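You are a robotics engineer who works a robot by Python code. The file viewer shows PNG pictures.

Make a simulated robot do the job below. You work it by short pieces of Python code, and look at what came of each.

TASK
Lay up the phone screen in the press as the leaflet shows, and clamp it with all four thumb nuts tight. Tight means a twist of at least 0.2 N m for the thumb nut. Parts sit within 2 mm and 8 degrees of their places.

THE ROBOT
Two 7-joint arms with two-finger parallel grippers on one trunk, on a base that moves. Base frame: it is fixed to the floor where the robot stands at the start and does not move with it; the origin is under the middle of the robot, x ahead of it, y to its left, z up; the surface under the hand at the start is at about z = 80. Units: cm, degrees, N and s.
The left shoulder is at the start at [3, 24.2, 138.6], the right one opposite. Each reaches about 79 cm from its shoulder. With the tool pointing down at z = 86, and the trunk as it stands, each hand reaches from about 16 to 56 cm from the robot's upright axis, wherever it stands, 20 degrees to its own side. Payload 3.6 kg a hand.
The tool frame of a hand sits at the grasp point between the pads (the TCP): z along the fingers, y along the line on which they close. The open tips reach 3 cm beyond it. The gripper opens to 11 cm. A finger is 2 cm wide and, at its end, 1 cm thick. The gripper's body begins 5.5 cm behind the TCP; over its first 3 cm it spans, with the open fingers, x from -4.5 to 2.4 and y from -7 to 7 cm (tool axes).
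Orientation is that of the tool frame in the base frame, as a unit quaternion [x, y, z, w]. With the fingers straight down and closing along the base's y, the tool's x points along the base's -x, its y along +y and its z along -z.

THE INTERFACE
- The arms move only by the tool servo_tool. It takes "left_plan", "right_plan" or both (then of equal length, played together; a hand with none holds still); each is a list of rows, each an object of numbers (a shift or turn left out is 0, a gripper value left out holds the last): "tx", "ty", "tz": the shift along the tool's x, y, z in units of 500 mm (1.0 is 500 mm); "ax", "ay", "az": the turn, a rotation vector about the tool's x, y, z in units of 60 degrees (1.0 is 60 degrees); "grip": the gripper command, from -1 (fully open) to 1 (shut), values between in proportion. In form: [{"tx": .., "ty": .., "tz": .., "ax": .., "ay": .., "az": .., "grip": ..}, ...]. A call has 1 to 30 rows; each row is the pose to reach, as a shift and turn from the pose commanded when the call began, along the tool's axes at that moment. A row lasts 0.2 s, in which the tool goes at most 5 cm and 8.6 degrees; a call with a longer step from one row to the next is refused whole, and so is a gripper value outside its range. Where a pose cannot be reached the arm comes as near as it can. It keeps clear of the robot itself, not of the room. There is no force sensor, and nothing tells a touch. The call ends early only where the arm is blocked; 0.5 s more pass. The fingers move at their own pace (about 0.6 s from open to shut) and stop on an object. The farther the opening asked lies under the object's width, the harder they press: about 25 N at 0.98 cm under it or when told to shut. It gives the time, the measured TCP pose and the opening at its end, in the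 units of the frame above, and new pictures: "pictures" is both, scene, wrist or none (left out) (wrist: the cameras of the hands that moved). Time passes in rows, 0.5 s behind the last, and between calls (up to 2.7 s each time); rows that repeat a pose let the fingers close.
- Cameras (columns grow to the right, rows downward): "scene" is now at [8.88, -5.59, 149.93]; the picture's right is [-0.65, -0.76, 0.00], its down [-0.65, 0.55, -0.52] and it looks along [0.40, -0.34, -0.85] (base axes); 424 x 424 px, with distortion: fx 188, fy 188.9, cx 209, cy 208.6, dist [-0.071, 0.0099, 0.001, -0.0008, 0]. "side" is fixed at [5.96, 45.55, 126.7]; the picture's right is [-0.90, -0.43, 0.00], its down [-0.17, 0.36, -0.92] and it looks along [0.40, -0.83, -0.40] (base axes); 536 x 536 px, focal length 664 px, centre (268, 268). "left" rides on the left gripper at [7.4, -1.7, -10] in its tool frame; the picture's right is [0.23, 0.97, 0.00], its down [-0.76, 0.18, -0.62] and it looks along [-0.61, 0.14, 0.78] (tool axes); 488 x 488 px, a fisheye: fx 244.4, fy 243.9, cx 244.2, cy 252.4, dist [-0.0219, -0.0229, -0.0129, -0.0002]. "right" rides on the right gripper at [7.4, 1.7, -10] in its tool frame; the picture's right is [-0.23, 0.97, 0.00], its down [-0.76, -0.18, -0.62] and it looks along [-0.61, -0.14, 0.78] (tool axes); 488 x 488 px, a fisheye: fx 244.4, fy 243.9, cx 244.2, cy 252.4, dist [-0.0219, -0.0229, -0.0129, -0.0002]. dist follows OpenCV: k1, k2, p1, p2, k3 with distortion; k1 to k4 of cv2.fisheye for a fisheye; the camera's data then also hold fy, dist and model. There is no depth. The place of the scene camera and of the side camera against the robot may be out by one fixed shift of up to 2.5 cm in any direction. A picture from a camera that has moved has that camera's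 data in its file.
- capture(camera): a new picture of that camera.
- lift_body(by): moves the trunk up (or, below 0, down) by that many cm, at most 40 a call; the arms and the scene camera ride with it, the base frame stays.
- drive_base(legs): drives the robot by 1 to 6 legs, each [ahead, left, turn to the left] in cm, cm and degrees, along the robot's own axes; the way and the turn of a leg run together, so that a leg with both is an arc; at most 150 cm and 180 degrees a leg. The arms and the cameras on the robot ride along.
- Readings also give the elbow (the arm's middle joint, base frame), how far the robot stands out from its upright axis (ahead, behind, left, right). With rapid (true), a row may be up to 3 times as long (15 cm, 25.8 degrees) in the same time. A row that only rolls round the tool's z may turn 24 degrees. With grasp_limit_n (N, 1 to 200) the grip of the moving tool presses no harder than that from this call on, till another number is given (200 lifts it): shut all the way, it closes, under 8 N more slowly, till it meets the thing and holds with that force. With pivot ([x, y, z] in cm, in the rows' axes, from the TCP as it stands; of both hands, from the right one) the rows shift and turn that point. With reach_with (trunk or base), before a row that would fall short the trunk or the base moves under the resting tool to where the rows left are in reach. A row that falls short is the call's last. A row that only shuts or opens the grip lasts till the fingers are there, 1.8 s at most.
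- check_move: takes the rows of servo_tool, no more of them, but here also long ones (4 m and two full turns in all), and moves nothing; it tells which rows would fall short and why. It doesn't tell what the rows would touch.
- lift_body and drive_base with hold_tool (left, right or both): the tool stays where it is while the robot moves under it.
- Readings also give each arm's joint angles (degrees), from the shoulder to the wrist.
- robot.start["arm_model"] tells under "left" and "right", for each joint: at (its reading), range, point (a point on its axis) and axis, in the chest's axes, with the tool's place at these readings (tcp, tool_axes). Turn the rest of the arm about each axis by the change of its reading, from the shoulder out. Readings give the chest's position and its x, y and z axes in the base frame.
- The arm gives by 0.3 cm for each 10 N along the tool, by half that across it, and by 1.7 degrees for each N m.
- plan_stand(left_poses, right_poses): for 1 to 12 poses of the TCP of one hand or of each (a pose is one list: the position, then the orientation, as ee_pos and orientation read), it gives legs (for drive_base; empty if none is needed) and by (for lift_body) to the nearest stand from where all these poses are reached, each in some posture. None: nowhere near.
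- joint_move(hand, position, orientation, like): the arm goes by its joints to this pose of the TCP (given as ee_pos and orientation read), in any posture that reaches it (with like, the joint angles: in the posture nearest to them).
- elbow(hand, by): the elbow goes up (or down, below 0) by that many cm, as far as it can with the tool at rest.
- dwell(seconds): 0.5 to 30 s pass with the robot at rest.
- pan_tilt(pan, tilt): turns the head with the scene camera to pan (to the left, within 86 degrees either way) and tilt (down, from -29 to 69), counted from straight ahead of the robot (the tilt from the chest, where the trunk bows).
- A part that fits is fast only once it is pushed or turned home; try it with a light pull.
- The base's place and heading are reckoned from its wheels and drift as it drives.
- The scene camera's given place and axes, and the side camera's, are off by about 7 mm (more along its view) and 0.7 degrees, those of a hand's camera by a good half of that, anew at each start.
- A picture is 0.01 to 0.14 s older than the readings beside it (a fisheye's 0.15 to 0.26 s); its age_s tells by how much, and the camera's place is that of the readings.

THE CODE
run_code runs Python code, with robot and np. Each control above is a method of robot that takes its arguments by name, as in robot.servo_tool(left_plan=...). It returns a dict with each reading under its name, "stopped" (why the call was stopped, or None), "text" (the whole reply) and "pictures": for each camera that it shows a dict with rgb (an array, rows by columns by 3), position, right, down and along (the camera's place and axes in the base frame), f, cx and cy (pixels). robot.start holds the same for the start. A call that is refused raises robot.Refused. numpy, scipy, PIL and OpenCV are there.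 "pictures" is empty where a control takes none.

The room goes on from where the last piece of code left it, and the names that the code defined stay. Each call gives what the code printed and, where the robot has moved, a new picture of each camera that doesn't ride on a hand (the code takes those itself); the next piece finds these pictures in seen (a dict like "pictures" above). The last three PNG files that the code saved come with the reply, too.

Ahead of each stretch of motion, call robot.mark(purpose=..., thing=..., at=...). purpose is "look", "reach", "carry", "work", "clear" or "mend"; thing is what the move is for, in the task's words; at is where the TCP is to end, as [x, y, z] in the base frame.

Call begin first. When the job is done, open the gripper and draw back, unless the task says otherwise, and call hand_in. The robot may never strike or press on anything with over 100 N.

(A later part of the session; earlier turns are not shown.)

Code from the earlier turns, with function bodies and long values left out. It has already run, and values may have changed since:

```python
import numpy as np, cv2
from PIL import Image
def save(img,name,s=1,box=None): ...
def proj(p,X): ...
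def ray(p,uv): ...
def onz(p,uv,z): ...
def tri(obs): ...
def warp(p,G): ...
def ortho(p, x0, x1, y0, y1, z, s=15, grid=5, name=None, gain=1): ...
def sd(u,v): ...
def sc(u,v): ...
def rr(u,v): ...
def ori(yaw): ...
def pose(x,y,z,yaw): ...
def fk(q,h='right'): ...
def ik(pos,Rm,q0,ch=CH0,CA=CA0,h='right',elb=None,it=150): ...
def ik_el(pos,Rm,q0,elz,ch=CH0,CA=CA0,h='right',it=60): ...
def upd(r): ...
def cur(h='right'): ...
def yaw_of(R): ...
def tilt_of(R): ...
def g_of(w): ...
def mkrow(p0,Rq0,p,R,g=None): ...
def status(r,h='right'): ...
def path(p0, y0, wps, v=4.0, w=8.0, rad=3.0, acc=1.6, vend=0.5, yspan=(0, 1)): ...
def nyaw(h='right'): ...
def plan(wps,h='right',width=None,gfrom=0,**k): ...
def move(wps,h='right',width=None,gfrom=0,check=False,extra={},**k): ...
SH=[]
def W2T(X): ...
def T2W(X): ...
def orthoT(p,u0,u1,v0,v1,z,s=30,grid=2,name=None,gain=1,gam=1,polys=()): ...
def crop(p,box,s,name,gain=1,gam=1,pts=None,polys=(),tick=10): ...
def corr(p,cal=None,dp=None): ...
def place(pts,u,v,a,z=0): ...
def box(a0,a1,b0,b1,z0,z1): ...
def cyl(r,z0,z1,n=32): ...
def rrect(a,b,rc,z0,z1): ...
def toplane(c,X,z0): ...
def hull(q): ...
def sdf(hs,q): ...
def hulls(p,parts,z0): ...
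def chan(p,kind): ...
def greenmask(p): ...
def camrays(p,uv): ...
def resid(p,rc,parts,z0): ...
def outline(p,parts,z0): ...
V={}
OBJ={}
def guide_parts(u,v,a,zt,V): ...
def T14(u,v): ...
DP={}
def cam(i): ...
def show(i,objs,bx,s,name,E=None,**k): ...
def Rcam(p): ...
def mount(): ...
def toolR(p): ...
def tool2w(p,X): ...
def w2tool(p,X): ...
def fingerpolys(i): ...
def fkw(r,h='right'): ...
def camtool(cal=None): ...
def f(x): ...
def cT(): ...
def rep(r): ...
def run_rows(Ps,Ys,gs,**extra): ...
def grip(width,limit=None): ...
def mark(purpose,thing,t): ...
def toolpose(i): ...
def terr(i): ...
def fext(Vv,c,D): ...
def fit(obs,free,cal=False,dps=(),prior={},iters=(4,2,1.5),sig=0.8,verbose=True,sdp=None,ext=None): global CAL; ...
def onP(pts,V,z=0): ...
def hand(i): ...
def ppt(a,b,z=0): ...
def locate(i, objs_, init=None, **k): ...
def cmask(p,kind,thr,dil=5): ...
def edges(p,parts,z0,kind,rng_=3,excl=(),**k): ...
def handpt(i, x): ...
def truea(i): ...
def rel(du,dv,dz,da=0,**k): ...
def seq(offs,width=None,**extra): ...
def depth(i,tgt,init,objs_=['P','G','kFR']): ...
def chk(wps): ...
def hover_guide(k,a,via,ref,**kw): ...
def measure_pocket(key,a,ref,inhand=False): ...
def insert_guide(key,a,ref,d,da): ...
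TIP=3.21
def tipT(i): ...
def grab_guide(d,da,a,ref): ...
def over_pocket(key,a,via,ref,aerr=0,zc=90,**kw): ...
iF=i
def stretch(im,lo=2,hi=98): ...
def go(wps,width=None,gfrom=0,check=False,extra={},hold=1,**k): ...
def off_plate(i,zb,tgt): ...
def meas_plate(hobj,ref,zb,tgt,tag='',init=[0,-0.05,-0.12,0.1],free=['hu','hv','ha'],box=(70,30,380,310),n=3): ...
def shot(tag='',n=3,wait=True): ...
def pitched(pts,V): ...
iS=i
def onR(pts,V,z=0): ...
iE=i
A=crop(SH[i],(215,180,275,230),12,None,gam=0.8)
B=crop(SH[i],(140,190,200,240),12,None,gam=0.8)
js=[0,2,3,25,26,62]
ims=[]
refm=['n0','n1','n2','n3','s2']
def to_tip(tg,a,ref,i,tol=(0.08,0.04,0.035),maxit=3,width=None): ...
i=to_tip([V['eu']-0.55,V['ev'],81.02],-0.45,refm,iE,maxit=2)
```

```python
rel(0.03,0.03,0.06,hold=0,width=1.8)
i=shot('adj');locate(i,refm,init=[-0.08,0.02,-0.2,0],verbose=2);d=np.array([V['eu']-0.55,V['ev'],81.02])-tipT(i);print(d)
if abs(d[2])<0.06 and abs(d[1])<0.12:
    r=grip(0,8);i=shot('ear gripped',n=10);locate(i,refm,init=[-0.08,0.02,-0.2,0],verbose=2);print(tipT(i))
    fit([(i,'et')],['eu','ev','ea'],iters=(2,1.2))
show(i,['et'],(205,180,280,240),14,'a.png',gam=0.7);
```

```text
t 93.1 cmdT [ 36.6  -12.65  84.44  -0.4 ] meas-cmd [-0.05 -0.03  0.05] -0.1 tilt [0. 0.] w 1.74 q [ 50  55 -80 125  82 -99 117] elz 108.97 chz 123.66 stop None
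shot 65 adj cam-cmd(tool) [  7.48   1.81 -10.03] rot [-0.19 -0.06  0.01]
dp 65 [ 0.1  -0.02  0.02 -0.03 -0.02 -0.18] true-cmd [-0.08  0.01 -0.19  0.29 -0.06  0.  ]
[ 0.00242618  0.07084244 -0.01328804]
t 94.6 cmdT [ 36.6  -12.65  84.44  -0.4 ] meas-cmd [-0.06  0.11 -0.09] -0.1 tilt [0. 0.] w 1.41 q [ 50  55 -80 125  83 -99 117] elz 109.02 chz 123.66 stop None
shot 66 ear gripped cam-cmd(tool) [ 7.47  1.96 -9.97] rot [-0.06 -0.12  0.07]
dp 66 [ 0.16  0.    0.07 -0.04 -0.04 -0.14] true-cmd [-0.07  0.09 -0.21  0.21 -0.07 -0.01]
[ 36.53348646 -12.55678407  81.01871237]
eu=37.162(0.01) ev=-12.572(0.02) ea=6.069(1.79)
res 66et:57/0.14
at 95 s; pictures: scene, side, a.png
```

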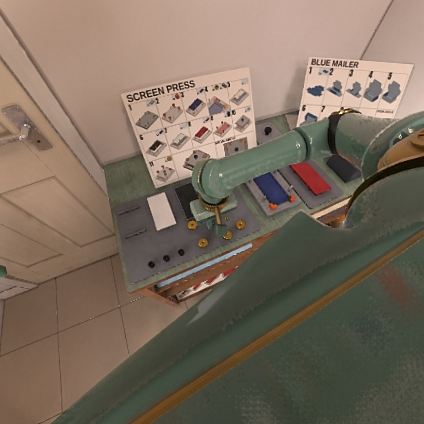

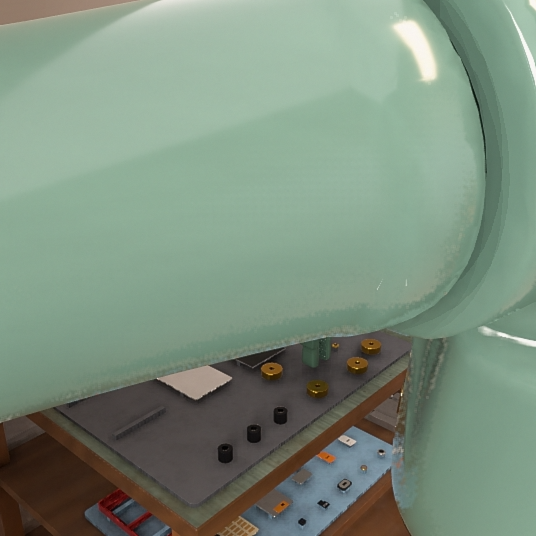

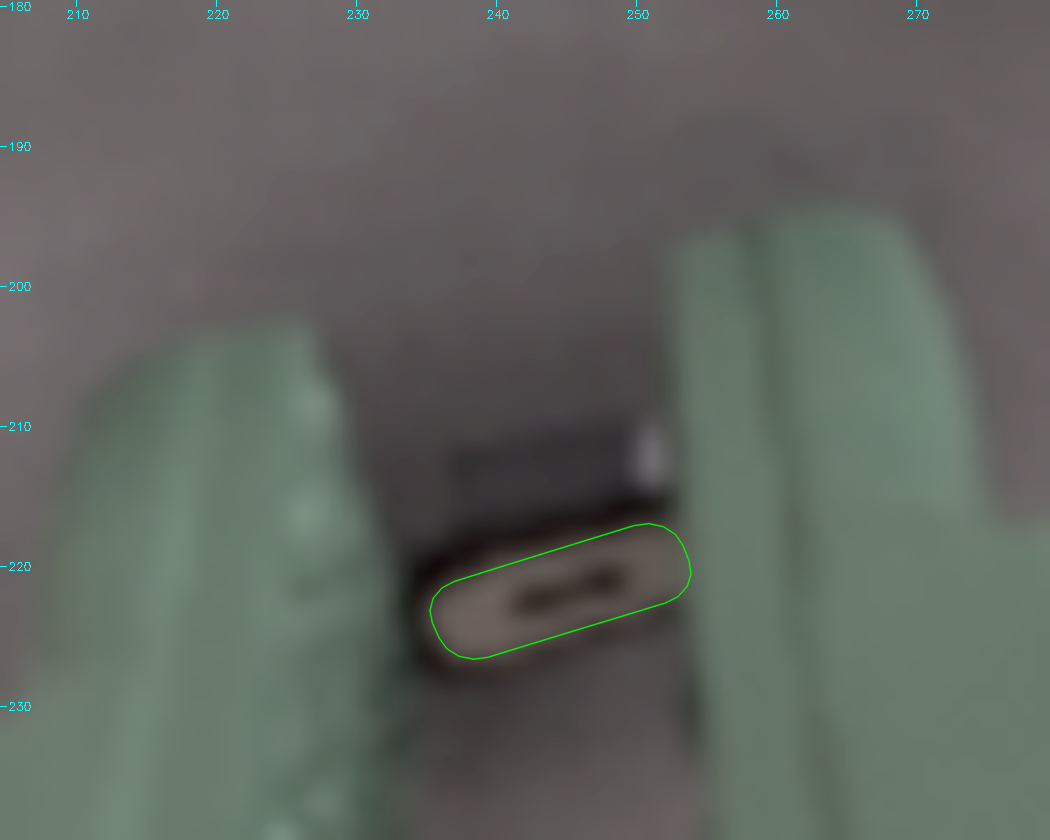

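```python
V.update(hez=V['ez']-(tipT(i)[2]+TIP),heu=0.63,hev=0.,hea=6.)
OBJ['het']=(lambda V:[place(rrect(V['el'],V['ew'],0.17,0,0),V['heu'],V['hev'],V['hea'],V['hez'])],-3.05,'bright',{'step':0.7,'usegm':False,'thr':0.008})
h=hand(i);fit([(h,'het')],['heu','hev','hea'],iters=(2,1.2));print(V['hez'])
V.update(p1u=6.83,p1v=0.04,p1l=0.33,p1w=0.76,p2u=6.8,p2v=1.82,p2l=0.37,p2w=0.36,pz=-0.08,F0u=48.345,F0v=10.318,F0a=-0.361)
for nm in ('1','2'):
    bx=lambda V,nm=nm:box(V['p%su'%nm]-V['p%sl'%nm],V['p%su'%nm]+V['p%sl'%nm],V['p%sv'%nm]-V['p%sw'%nm],V['p%sv'%nm]+V['p%sw'%nm],V['pz'],V['pz'])
    OBJ['Rp'+nm]=(lambda V,bx=bx:[onR(bx(V),V)],81.7,'dark',{'step':0.7,'thr':0.004})
    OBJ['Fp'+nm]=(lambda V,bx=bx:[place(bx(V),V['F0u'],V['F0v'],V['F0a'],V['Fz'])],81.4,'dark',{'step':0.7,'thr':0.004})
pf=['p1u','p1v','p1l','p1w','p2u','p2v','p2l','p2w']
for ob in ([(iS,'Rp1'),(iS,'Rp2')],[(iF,'Fp1'),(iF,'Fp2')],[(35,'Fp1'),(35,'Fp2'),(36,'Fp1'),(36,'Fp2')]): fit(ob,pf,iters=(2,1.2))
fit([(iS,'Rp1'),(iS,'Rp2'),(iF,'Fp1'),(iF,'Fp2')],pf,iters=(2,1.2))
t=onR([[V['p1u'],V['p1v'],V['pz']]],V)[0];print(t)
mark('carry','earpiece',[t[0]-0.6,t[1],85]);c=cT()
go([[c[0],c[1],88.5,0],[t[0]-0.63+0.03,t[1]+0.15,88.5,0],[t[0]-0.63+0.03,t[1]+0.15,86.0,-6.4]],rad=2.5,v=3.5,hold=0,yspan=(0.1,0.9))
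i=shot('ear over',n=10);refp=['P','R','G','cFL','cFR'];locate(i,refp,init=[0,-0.1,-0.15,0.2])
h=hand(i);fit([(h,'het')],['heu','hev','hea'],iters=(2,1.2))
crop(SH[i],(200,175,300,250),12,'a.png',gam=0.6,polys=outline(cam(h),OBJ['het'][0](V),-3.05)+outline(cam(i),OBJ['Rp1'][0](V),81.7)+outline(cam(i),OBJ['Rp2'][0](V),81.7));crop(SH[i],(200,175,300,250),12,'b.png',gam=0.6);
```

```text
heu=0.629(0.01) hev=-0.012(0.02) hea=6.625(1.82)
res 67het:57/0.15
-3.0620177597723313
p1u=6.904(0.01) p1v=0.032(0.02) p1l=0.298(0.01) p1w=0.767(0.02) p2u=6.876(0.02) p2v=1.823(0.02) p2l=0.342(0.02) p2w=0.358(0.02)
res 61Rp1:63/0.09 61Rp2:40/0.15
p1u=6.886(0.01) p1v=0.032(0.02) p1l=0.278(0.01) p1w=0.734(0.02) p2u=6.867(0.02) p2v=1.814(0.02) p2l=0.337(0.02) p2w=0.350(0.02)
res 45Fp1:60/0.13 45Fp2:39/0.10
p1u=6.905(0.01) p1v=-0.035(0.02) p1l=0.247(0.01) p1w=0.758(0.02) p2u=6.922(0.02) p2v=1.770(0.02) p2l=0.280(0.02) p2w=0.367(0.02)
res 35Fp1:50/0.09 35Fp2:29/0.07 36Fp1:51/0.08 36Fp2:30/0.08
p1u=6.896(0.01) p1v=0.027(0.02) p1l=0.290(0.01) p1w=0.753(0.02) p2u=6.874(0.01) p2v=1.820(0.01) p2l=0.338(0.01) p2w=0.355(0.01)
res 61Rp1:62/0.15 61Rp2:38/0.17 45Fp1:62/0.18 45Fp2:39/0.12
[ 48.99497246 -36.65038556  81.69650563]
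t 97.8 cmdT [ 48.39 -36.5   86.    -6.4 ] meas-cmd [ 0.01 -0.17 -0.03] 0.32 tilt [-0.18  0.27] w 1.41 q [ 48  81 -70  99  99 -76  63] elz 118.12 chz 123.66 stop None
shot 68 ear over cam-cmd(tool) [  7.44   1.57 -10.08] rot [-0.35  0.09 -0.22]
dp 68 [-0.09 -0.03 -0.01  0.01 -0.05 -0.06] true-cmd [-0.04 -0.2  -0.05  0.27  0.    0.21]
res 68P:151/0.24 68R:220/0.20 68G:70/0.09 68cFL:103/0.22 68cFR:40/0.47
heu=0.616(0.01) hev=-0.010(0.02) hea=6.100(1.89)
res 69het:59/0.21
at 98 s; pictures: scene, side, a.png, b.png
```

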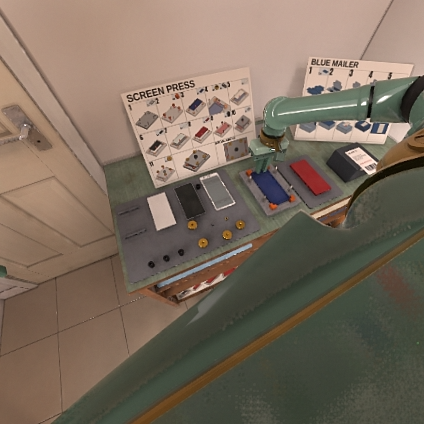

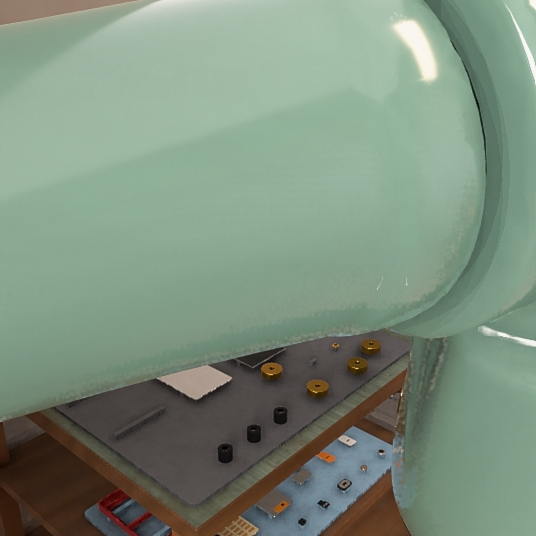

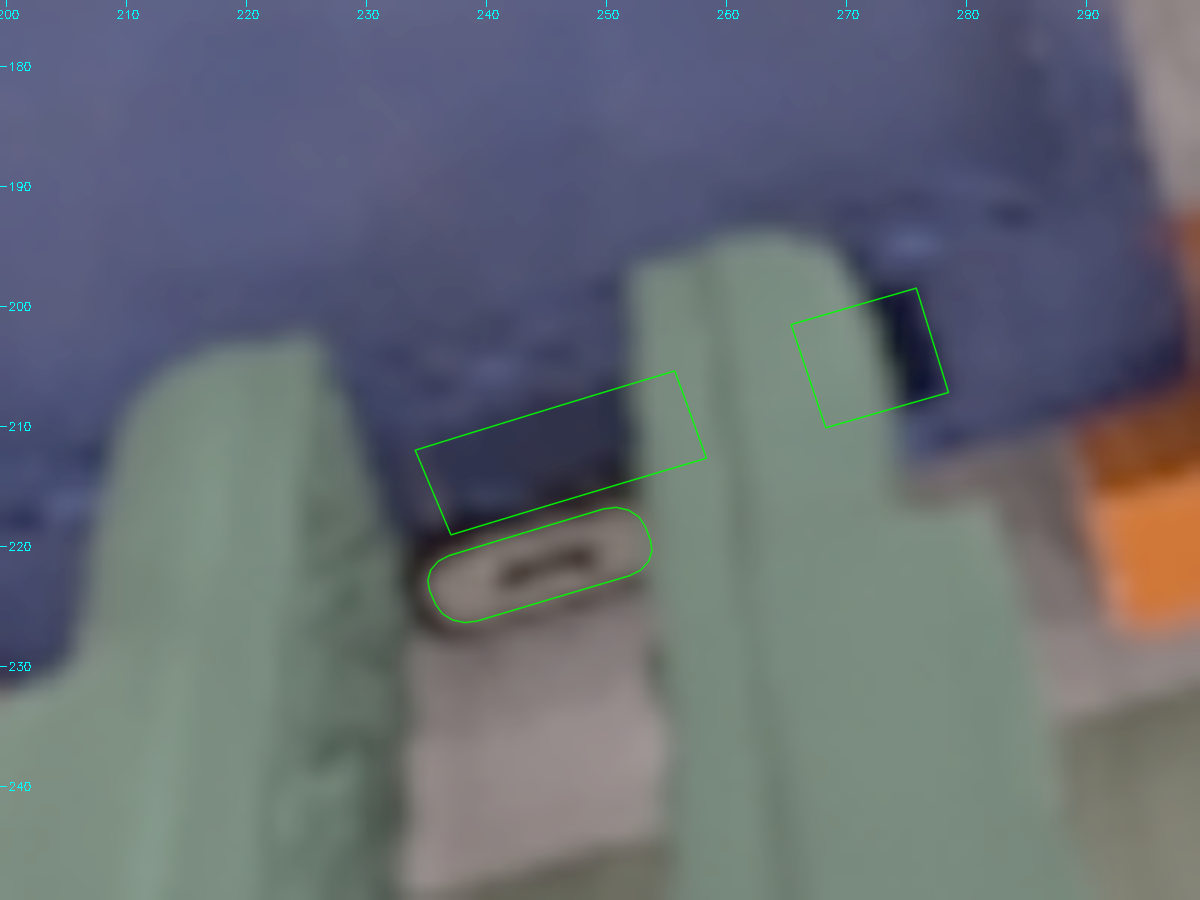

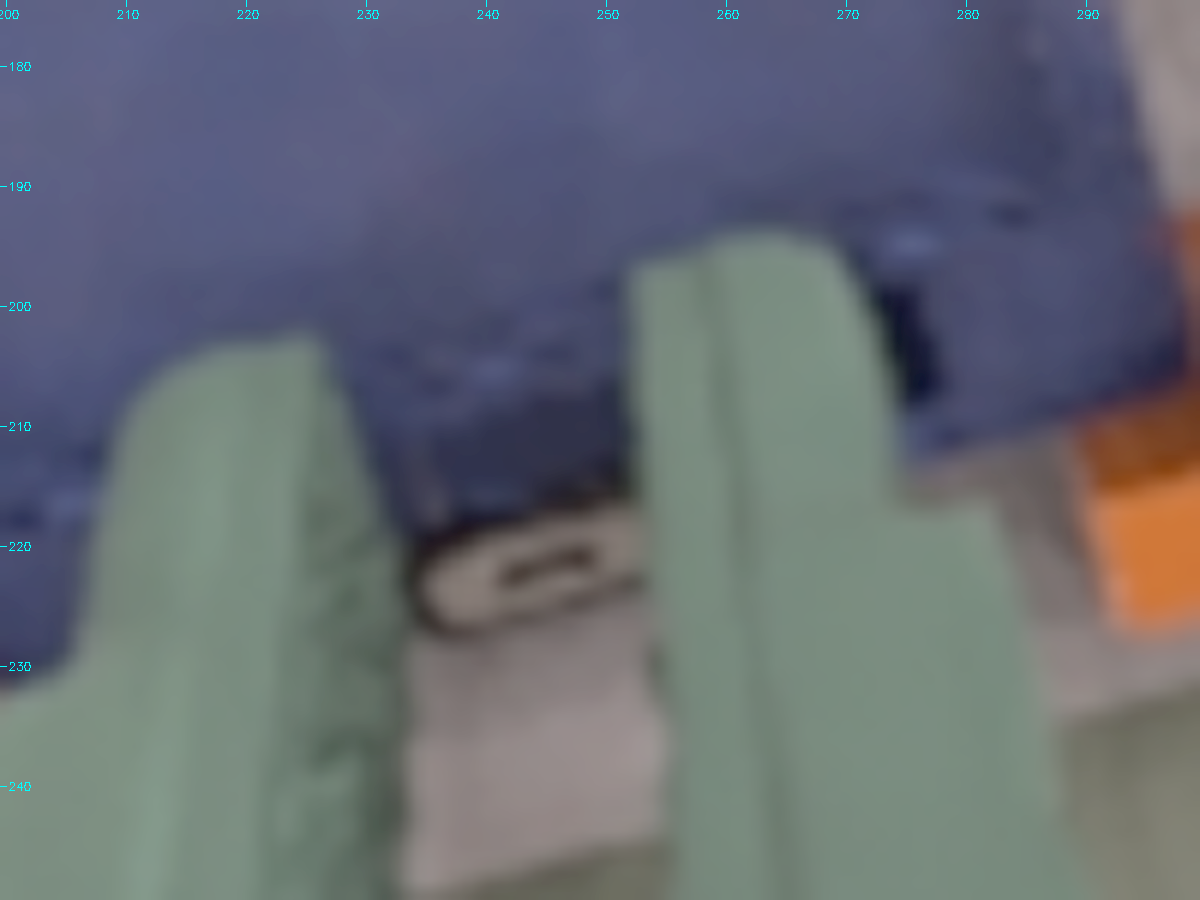

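```python
def meas_small(kind,i=None,init=None):
    if i is None:
        e=terr([j for j in range(len(SH)) if 'cmd' in SH[j] and j in DP][-1])
        i=shot(kind,n=8);locate(i,refp,init=[e[0],e[1],e[2],e[5]],verbose=2)
    h=hand(i)
    if kind=='e':
        fit([(h,'het')],['heu','hev','hea'],iters=(2,1.2));b=handpt(i,[V['heu'],V['hev'],V['hez']-0.22]);t=onR([[V['p1u'],V['p1v'],V['pz']]],V)[0];ha=V['hea'];ob='het'
    else:
        fit([(h,'hml')],['hmu','hmv'],iters=(2,1.2));b=handpt(i,[V['hmu'],V['hmv'],V['hmz']-0.24]);t=onR([[V['p2u'],V['p2v'],V['pz']]],V)[0];ha=V['hma'];ob='hml'
    d=t-b;da=V['Ra']-truea(i)-ha;print('d',np.round(d,3),'da',round(da,1),'tip',np.round(tipT(i),2))
    A=crop(SH[i],(215,195,275,245),12,None,gam=0.6,polys=outline(cam(h),OBJ[ob][0](V),-3.05)+outline(cam(i),OBJ['Rp1'][0](V),81.7)+outline(cam(i),OBJ['Rp2'][0](V),81.7));B=crop(SH[i],(215,195,275,245),12,None,gam=0.6)
    Image.fromarray(np.hstack([A,B])).save('a.png');return i,d,da
i,d,da=meas_small('e',i)
rel(d[0],d[1],d[2]+0.25,0,hold=0)
i,d,da=meas_small('e')
```

```text
heu=0.616(0.01) hev=-0.008(0.02) hea=6.075(1.88)
res 69het:59/0.21
d [ 0.033  0.123 -0.97 ] da -0.2 tip [ 48.35 -36.7   82.74]
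t 99.0 cmdT [ 48.43 -36.38  85.28  -6.4 ] meas-cmd [-0.07 -0.06 -0.07] 0.32 tilt [-0.07  0.25] w 1.41 q [ 47  80 -70  99  98 -75  63] elz 117.9 chz 123.66 stop None
shot 70 e cam-cmd(tool) [  7.41   1.56 -10.02] rot [-0.2   0.2  -0.29]
dp 70 [ 0.05 -0.18 -0.08  0.07  0.05 -0.09] true-cmd [ 0.   -0.11 -0.15  0.31  0.01  0.21]
heu=0.638(0.01) hev=-0.035(0.02) hea=7.058(1.76)
res 71het:65/0.31
d [-0.064 -0.057 -0.153] da -1.2 tip [ 48.43 -36.49  81.92]
at 99 s; pictures: scene, side, a.png
```

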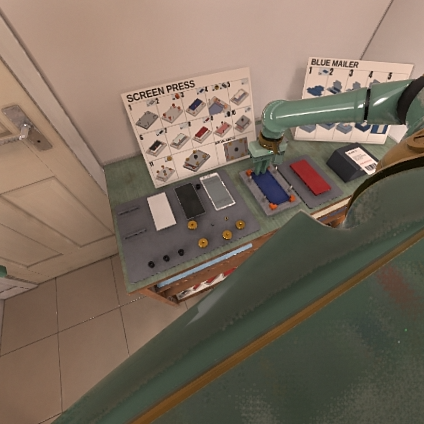

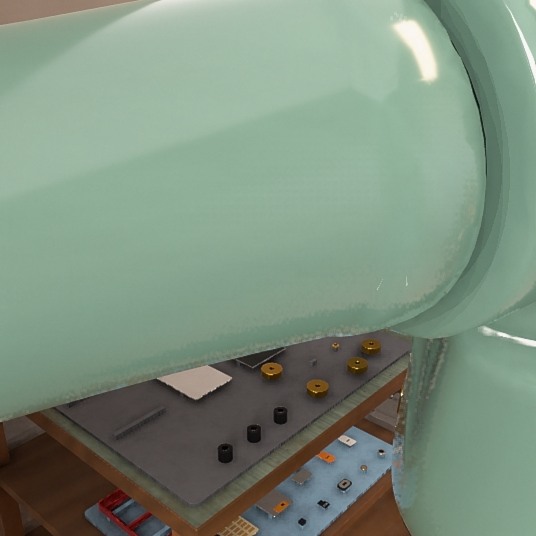

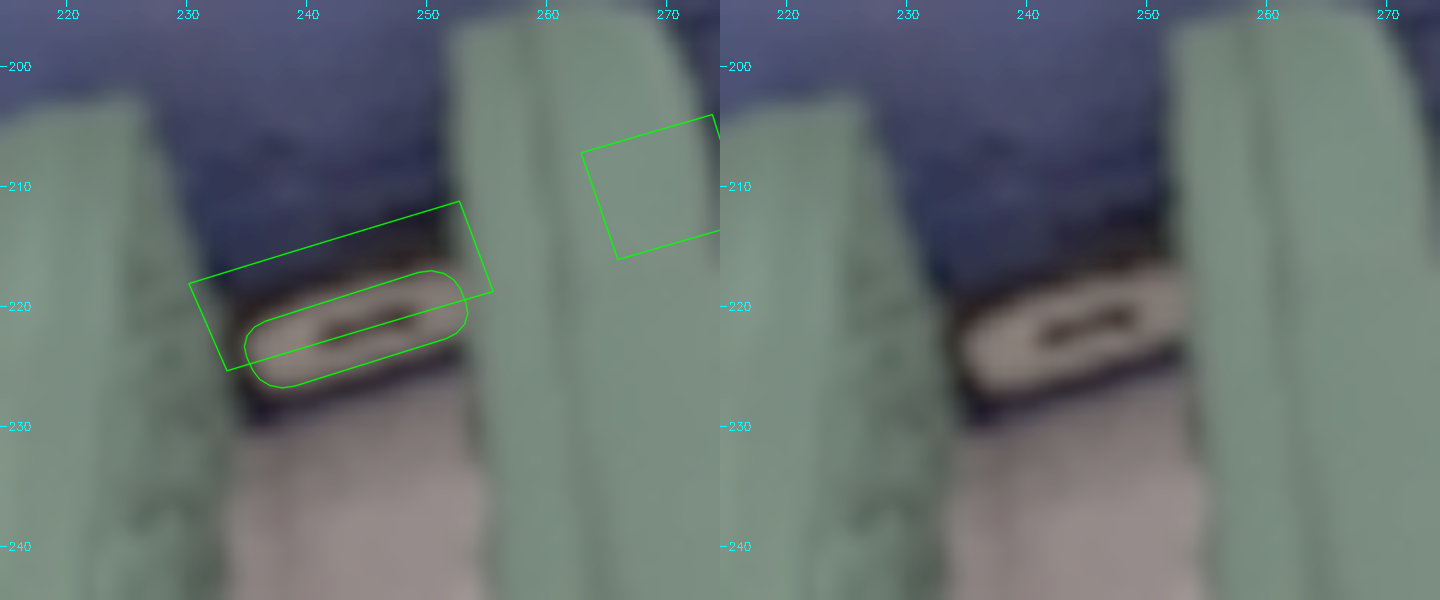

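```python
seq([[-0.035,-0.05,-0.08],[-0.035,-0.05,-0.3]])
i,d,da=meas_small('e')
```

```text
t 100.1 cmdT [ 48.39 -36.43  84.98  -6.4 ] meas-cmd [ 0.12 -0.05  0.08] 0.32 tilt [-0.09  0.13] w 1.41 q [ 47  80 -70  98  98 -74  63] elz 117.9 chz 123.67 stop None
shot 72 e cam-cmd(tool) [  7.36   1.63 -10.22] rot [-0.21 -0.09 -0.29]
dp 72 [ 0.08 -0.13 -0.05 -0.06  0.02 -0.15] true-cmd [ 0.   -0.12  0.02  0.3  -0.22  0.24]
heu=0.637(0.01) hev=-0.034(0.02) hea=7.653(1.77)
res 73het:65/0.26
d [-0.032 -0.006 -0.026] da -1.8 tip [ 48.4  -36.54  81.79]
at 101 s; pictures: scene, side, a.png
```

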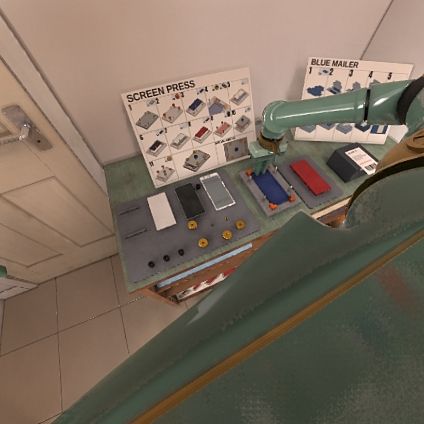

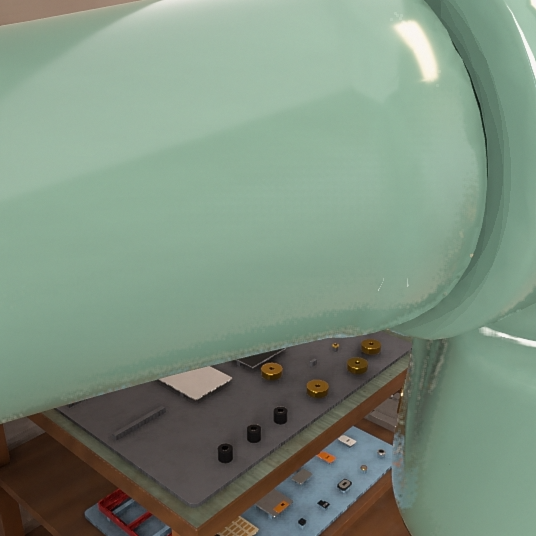

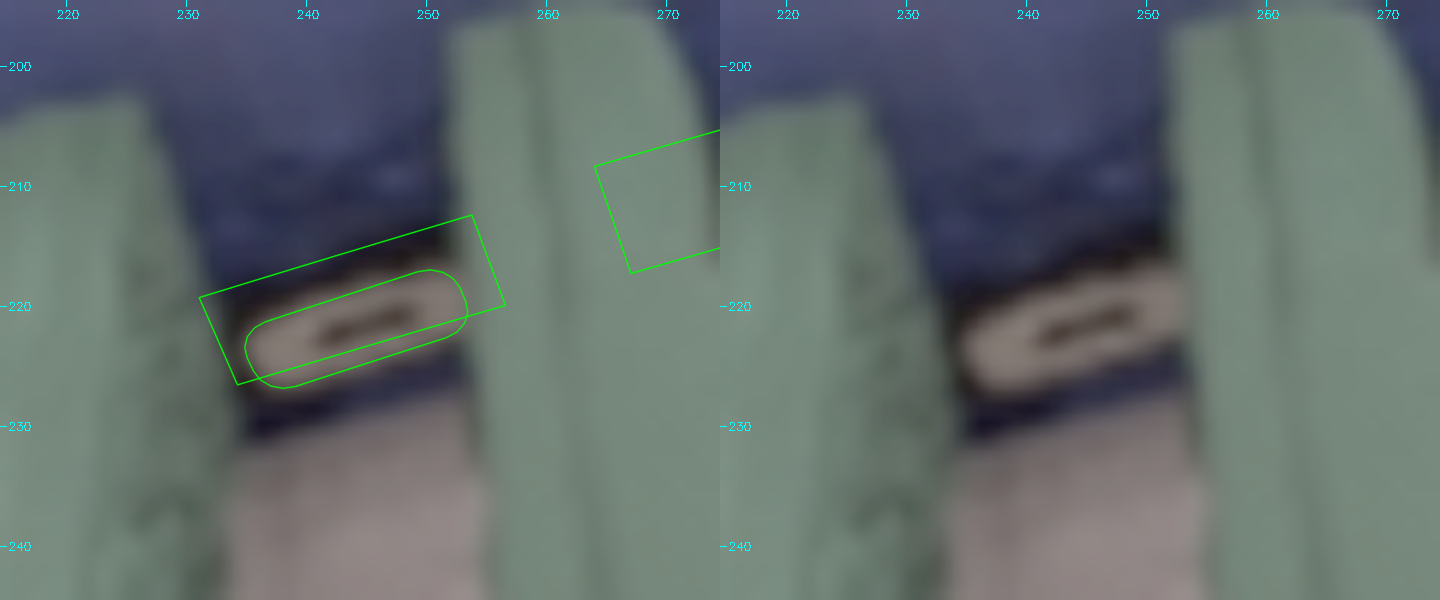

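```python
seq([[-0.015,-0.01,0.16]])
i,d,da=meas_small('e')
```

```text
t 100.9 cmdT [ 48.38 -36.44  85.14  -6.4 ] meas-cmd [ 0.01 -0.09 -0.1 ] 0.32 tilt [-0.09  0.13] w 1.41 q [ 47  80 -70  99  98 -74  63] elz 117.9 chz 123.65 stop None
shot 74 e cam-cmd(tool) [  7.42   1.75 -10.02] rot [-0.17  0.09 -0.24]
dp 74 [ 0.06 -0.11  0.01 -0.1  -0.13 -0.14] true-cmd [-0.09 -0.15 -0.18  0.26 -0.02  0.25]
heu=0.655(0.01) hev=-0.023(0.02) hea=5.081(1.95)
res 75het:58/0.26
d [0.055 0.031 0.022] da 0.7 tip [ 48.29 -36.59  81.75]
at 101 s; pictures: scene, side, a.png
```

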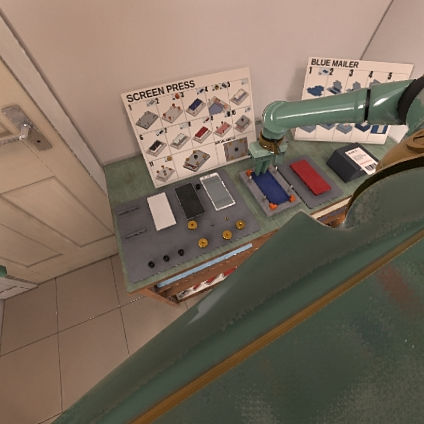

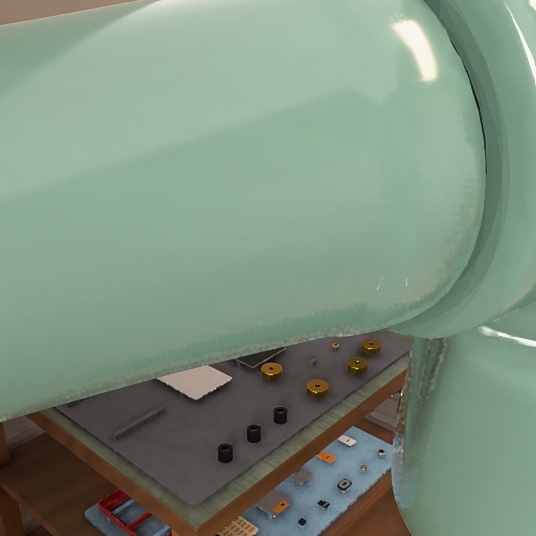

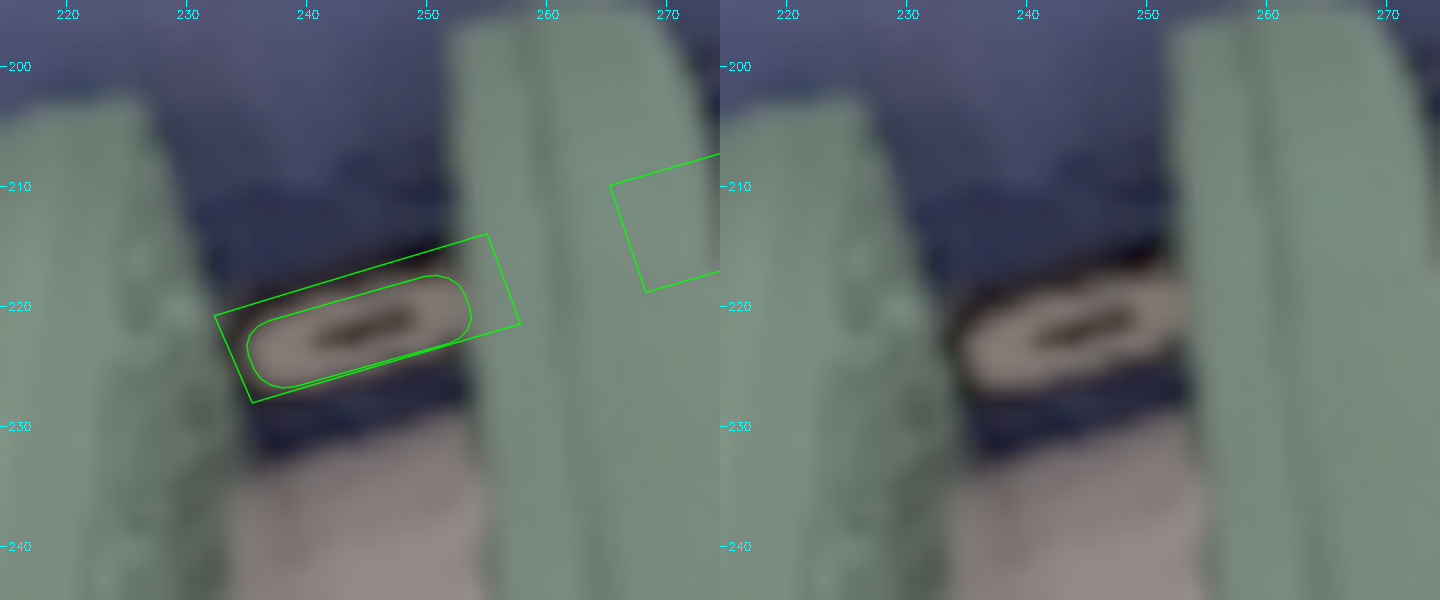

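```python
seq([[0.05,0.02,-0.07]])
i,d,da=meas_small('e')
```

```text
t 102.0 cmdT [ 48.43 -36.42  85.07  -6.4 ] meas-cmd [ 0.04 -0.02 -0.09] 0.21 tilt [-0.2   0.16] w 1.42 q [ 47  80 -70  98  98 -74  63] elz 117.93 chz 123.66 stop None
shot 76 e cam-cmd(tool) [ 7.28  1.74 -9.93] rot [-0.2   0.11 -0.2 ]
dp 76 [ 0.12 -0.14  0.06 -0.16 -0.05 -0.01] true-cmd [-0.03 -0.11 -0.15  0.37 -0.02  0.26]
heu=0.660(0.01) hev=-0.028(0.02) hea=3.984(1.81)
res 77het:61/0.25
d [-0.061 -0.022  0.058] da 1.8 tip [ 48.4  -36.53  81.71]
at 103 s; pictures: scene, side, a.png
```

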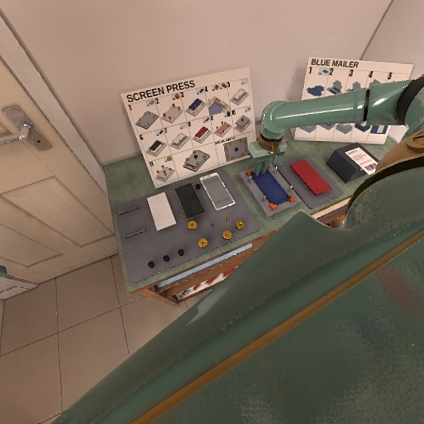

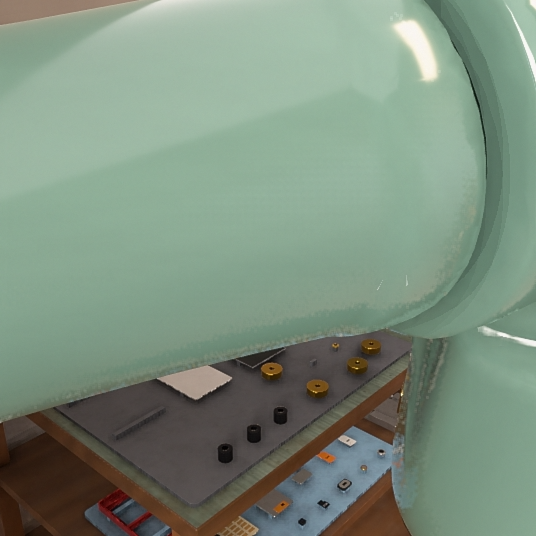

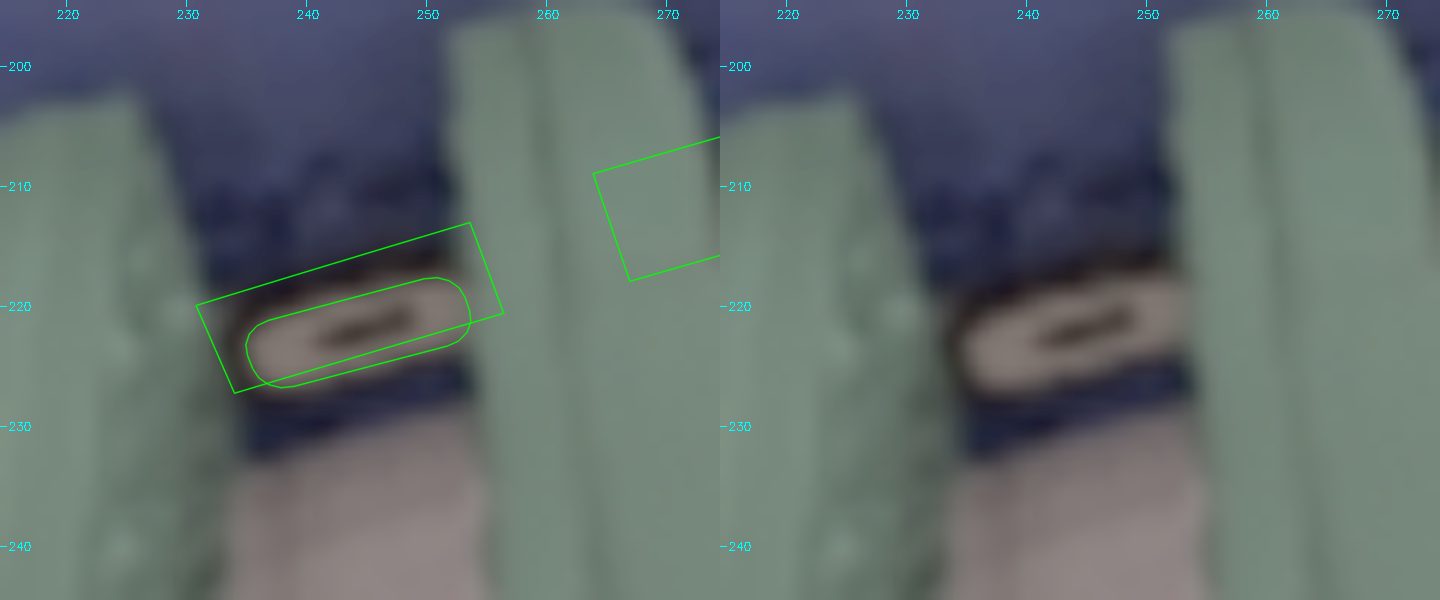

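```python
mark('clear','earpiece',[48.4,-36.4,87])
grip(2.1)
i=shot('ear released',n=10);locate(i,refp,init=[-0.03,-0.11,-0.15,0.26],verbose=2);print(tipT(i))
t=onR([[V['p1u'],V['p1v'],V['pz']]],V)[0];V.update(eu=t[0],ev=t[1],ez=81.7,ea=-0.4)
fit([(i,'et')],['eu','ev','ea'],iters=(2,1.2));print(t)
A=show(i,['et','Rp1'],(215,195,275,245),12,None,gam=0.6);B=crop(SH[i],(215,195,275,245),12,None,gam=0.6);Image.fromarray(np.hstack([A,B])).save('a.png')
```

```text
t 103.1 cmdT [ 48.43 -36.42  85.07  -6.4 ] meas-cmd [ 0.07 -0.01 -0.11] 0.21 tilt [-0.2   0.16] w 2.15 q [ 47  80 -70  98  98 -74  63] elz 117.73 chz 123.66 stop None
shot 78 ear released cam-cmd(tool) [ 7.25  1.75 -9.92] rot [-0.15  0.13 -0.18]
dp 78 [ 0.25 -0.19  0.08 -0.18 -0.08 -0.02] true-cmd [-0.02 -0.15 -0.17  0.46  0.01  0.26]
[ 48.40945198 -36.56042412  81.68844082]
eu=49.034(0.01) ev=-36.665(0.01) ea=0.345(1.84)
res 78et:63/0.15
[ 48.99497246 -36.65038556  81.69650563]
at 104 s; pictures: scene, side, a.png
```

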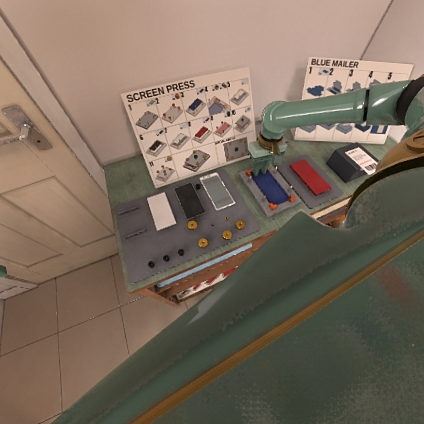

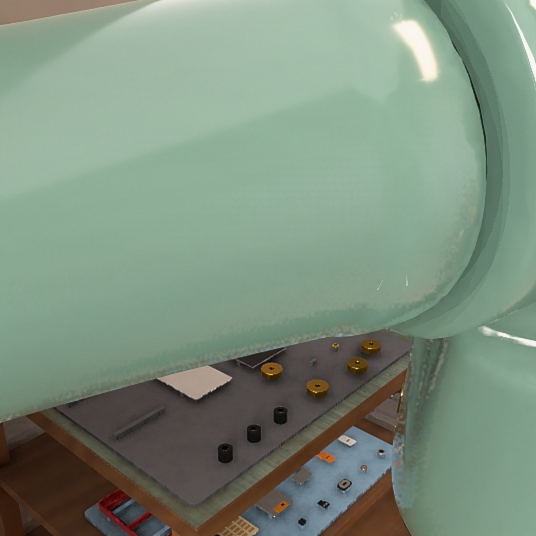

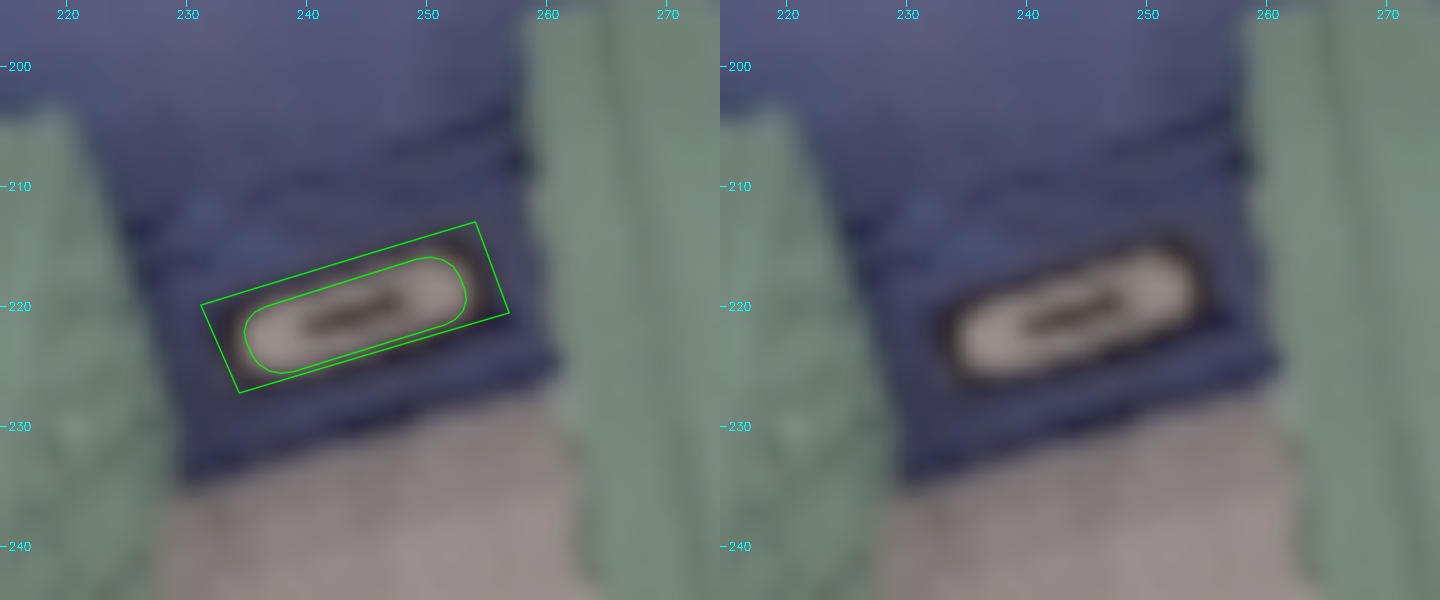

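```python
mark('reach','camera module',[36.6,-17.4,84.4]);c=cT()
go([[c[0],c[1],88.3,0],[36.6,-17.42,88.3,0],[36.6,-17.42,85.1,-0.5]],rad=2.5,v=3.5,hold=0,width=1.6,gfrom=0.3,yspan=(0.1,0.9))
i=shot('cam hover',n=10);refm=['n0','n1','n2','n3'];locate(i,refm,init=[-0.05,0.08,-0.15,0.0])
fit([(i,'mb')],['mu','mv','ma'],iters=(2,1.2));im_=i
A=show(i,['mb','ml'],(215,185,275,235),12,None,gam=0.8);B=crop(SH[i],(215,185,275,235),12,None,gam=0.8);Image.fromarray(np.hstack([A,B])).save('a.png')
print(np.array([V['mu']-0.5,V['mv'],81.05])-tipT(i),truea(i))
```

```text
t 106.3 cmdT [ 36.6  -17.42  85.1   -0.5 ] meas-cmd [-0.15 -0.11  0.03] -0.11 tilt [0. 0.] w 1.55 q [ 48  64 -78 129  82 -93 110] elz 111.46 chz 123.63 stop None
shot 79 cam hover cam-cmd(tool) [  7.59   1.78 -10.16] rot [-0.02  0.06  0.16]
dp 79 [ 0.03 -0.1   0.02  0.01 -0.08 -0.19] true-cmd [-0.16 -0.14 -0.09  0.07 -0.03 -0.14]
res 79n0:72/0.11 79n1:80/0.15 79n2:41/0.20 79n3:92/0.20
mu=37.031(0.01) mv=-17.362(0.01) ma=0.517(3.06)
res 79mb:55/0.22
[ 0.0884107   0.19869675 -0.74815337] -0.6370178784937952
at 107 s; pictures: scene, side, a.png
```

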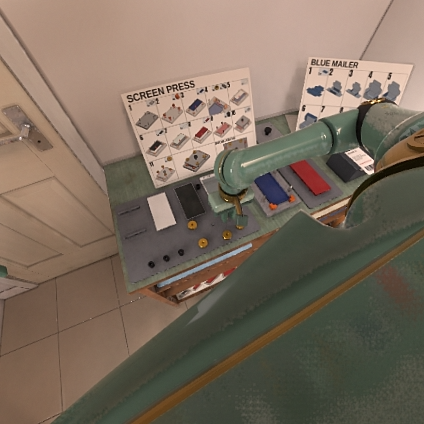

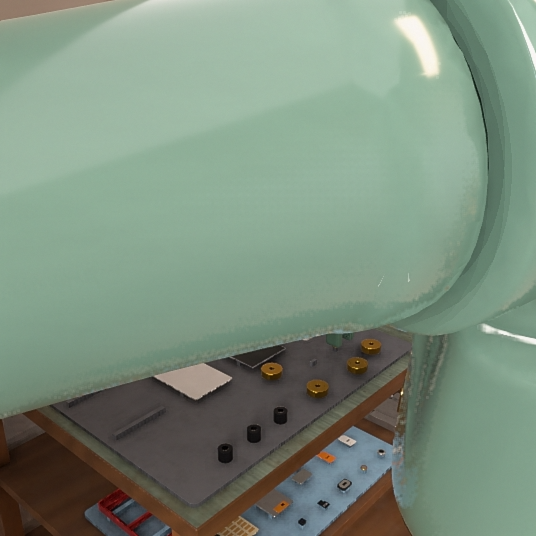

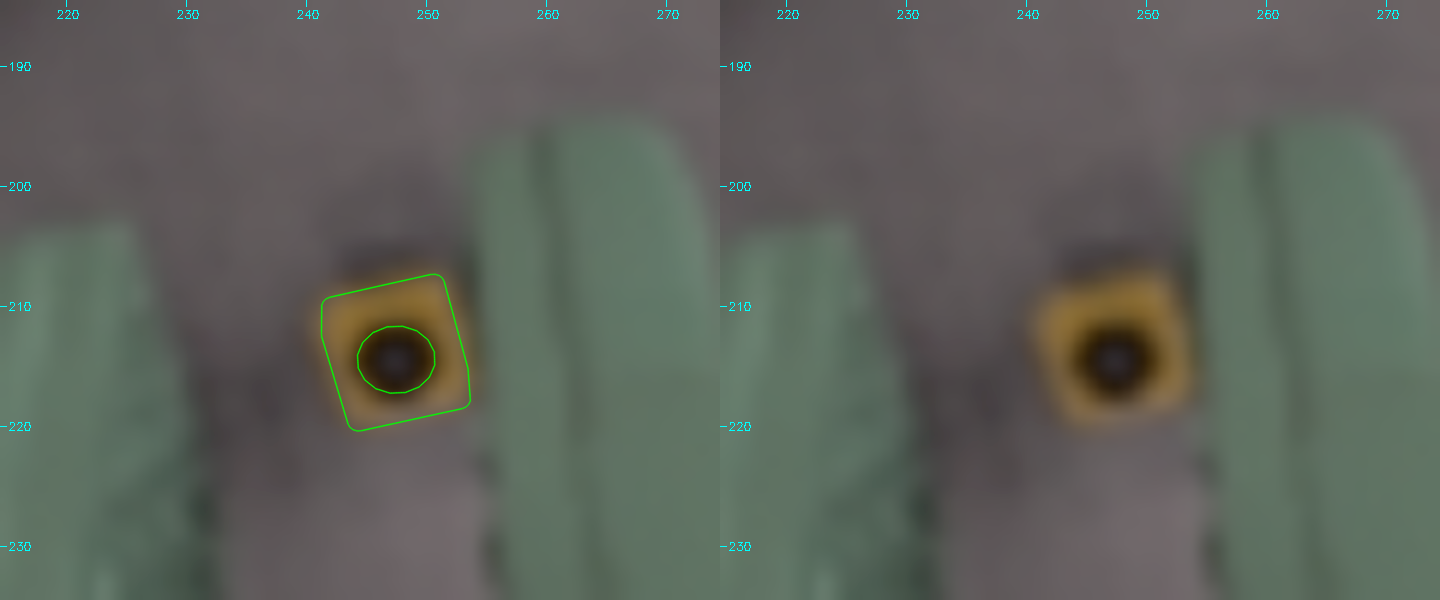

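```python
tg=np.array([37.04-0.52,-17.36,81.03]);d=tg-tipT(i)
rel(d[0]*0.7,d[1]*0.65,d[2]+0.06,0,hold=0,width=1.2)
i=shot('adj');locate(i,refm,init=[-0.12,-0.08,-0.15,-0.1],verbose=2);d=tg-tipT(i);print(d)
if abs(d[2])>0.045 or abs(d[1])>0.09 or abs(d[0])>0.1:
    rel(d[0]*0.6,d[1]*0.6,d[2],0,hold=0)
    i=shot('adj');locate(i,refm,init=[-0.12,-0.08,-0.15,-0.1],verbose=2);d=tg-tipT(i);print(d)
if abs(d[2])<0.05 and abs(d[1])<0.1:
    r=grip(0,8);i=shot('cam gripped',n=10);locate(i,refm,init=[-0.12,-0.08,-0.15,-0.1],verbose=2);print(tipT(i))
    fit([(i,'ml')],['mu','mv'],iters=(2,1.2))
A=show(i,['ml'],(215,190,275,240),12,None,gam=0.7);B=crop(SH[i],(215,190,275,240),12,None,gam=0.7);Image.fromarray(np.hstack([A,B])).save('a.png')
```

```text
t 107.5 cmdT [ 36.65 -17.29  84.39  -0.5 ] meas-cmd [ 0.04 -0.13  0.04] -0.11 tilt [-0.11  0.02] w 1.16 q [ 47  64 -78 127  81 -92 110] elz 111.58 chz 123.63 stop None
shot 80 adj cam-cmd(tool) [  7.45   1.73 -10.23] rot [-0.04  0.05  0.19]
dp 80 [ 0.02 -0.08  0.05 -0.01  0.01 -0.31] true-cmd [-0.06 -0.1  -0.14  0.08 -0.02 -0.14]
[-0.07115912  0.0307092  -0.00743479]
t 108.8 cmdT [ 36.65 -17.29  84.39  -0.5 ] meas-cmd [ 0.05 -0.14  0.06] -0.11 tilt [-0.13 -0.1 ] w 0.0 q [ 47  64 -78 127  81 -93 110] elz 111.42 chz 123.62 stop None
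shot 81 cam gripped cam-cmd(tool) [  7.47   1.73 -10.27] rot [-0.03  0.09  0.19]
dp 81 [-0.01 -0.06  0.04  0.    0.01 -0.31] true-cmd [-0.08 -0.11 -0.1   0.04  0.03 -0.15]
[ 36.57022669 -17.39493876  81.08203277]
mu=36.988(0.05) mv=-17.428(0.03)
res 81ml:9/0.18
at 109 s; pictures: scene, side, a.png
```

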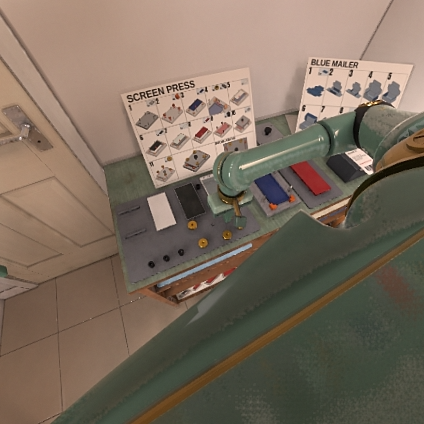

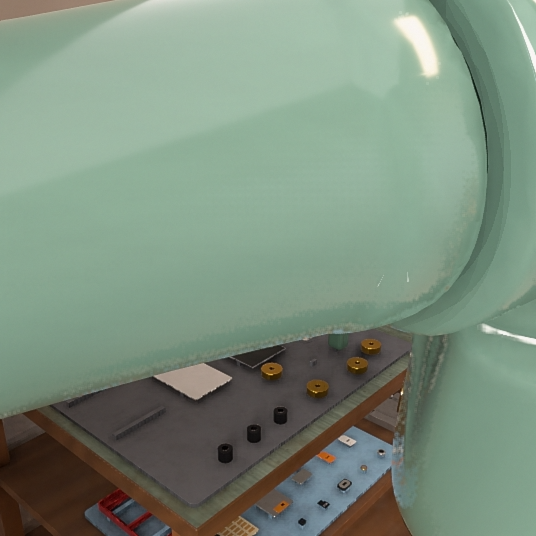

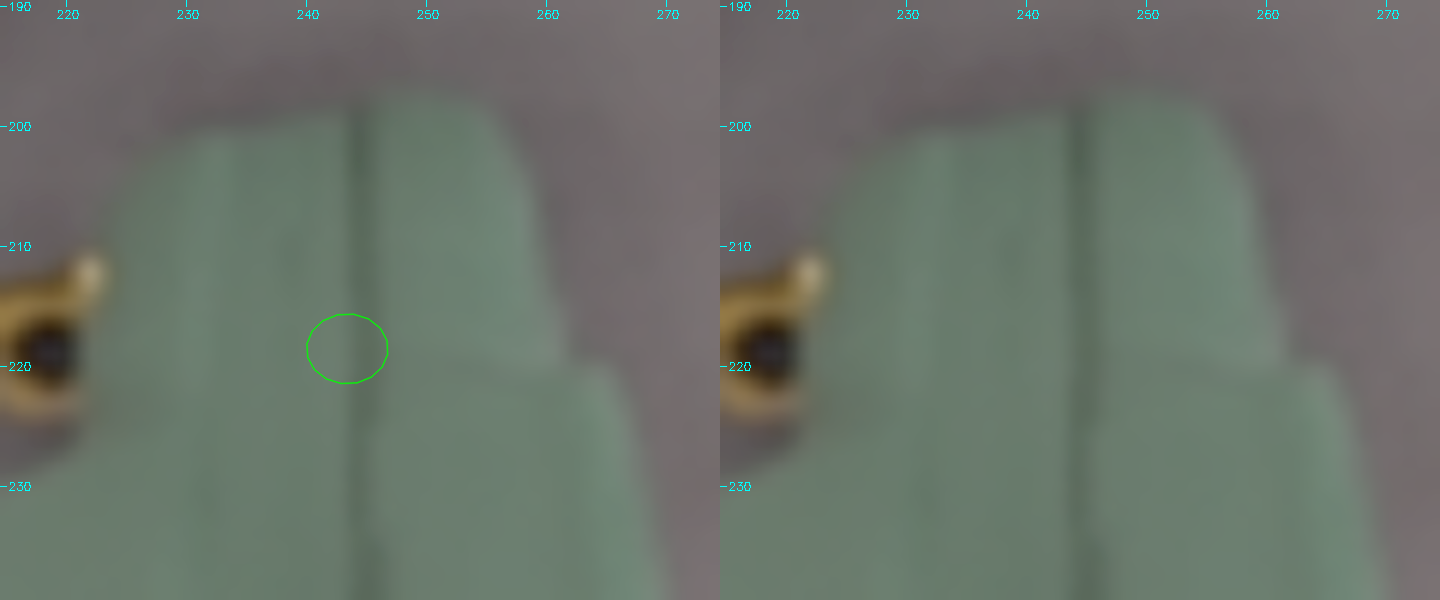

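```python
print(W2T(onz(cam(i),(218.7,218.8),80.38)))
crop(SH[i],(195,195,255,245),16,'a.png',gam=0.7)
crop(seen['side'],(300,325,390,385),14,'b.png',gam=0.6)
crop(SH[80],(215,195,275,245),14,'c.png',gam=0.7)
# height of the mat from its outline
V.update(Mu=43,Mv=-4.8,Ma=-0.4,Mz=80.13,Ml=12.9,Mw=20.0)
print([np.round(W2T(onz(cam(j),uv,80.13)),2) for j,uv in ((62,(61,168)),(23,(331,111)),(20,(316,205)),(8,(342,249)))])
```

```text
[ 37.05035229 -19.12693118  80.38      ]
[array([ 29.49, -25.32,  80.13]), array([ 29.75, -25.83,  80.13]), array([ 56.5 , -26.05,  80.13]), array([ 56.58, -26.12,  80.13])]
at 109 s; pictures: a.png, b.png, c.png
```

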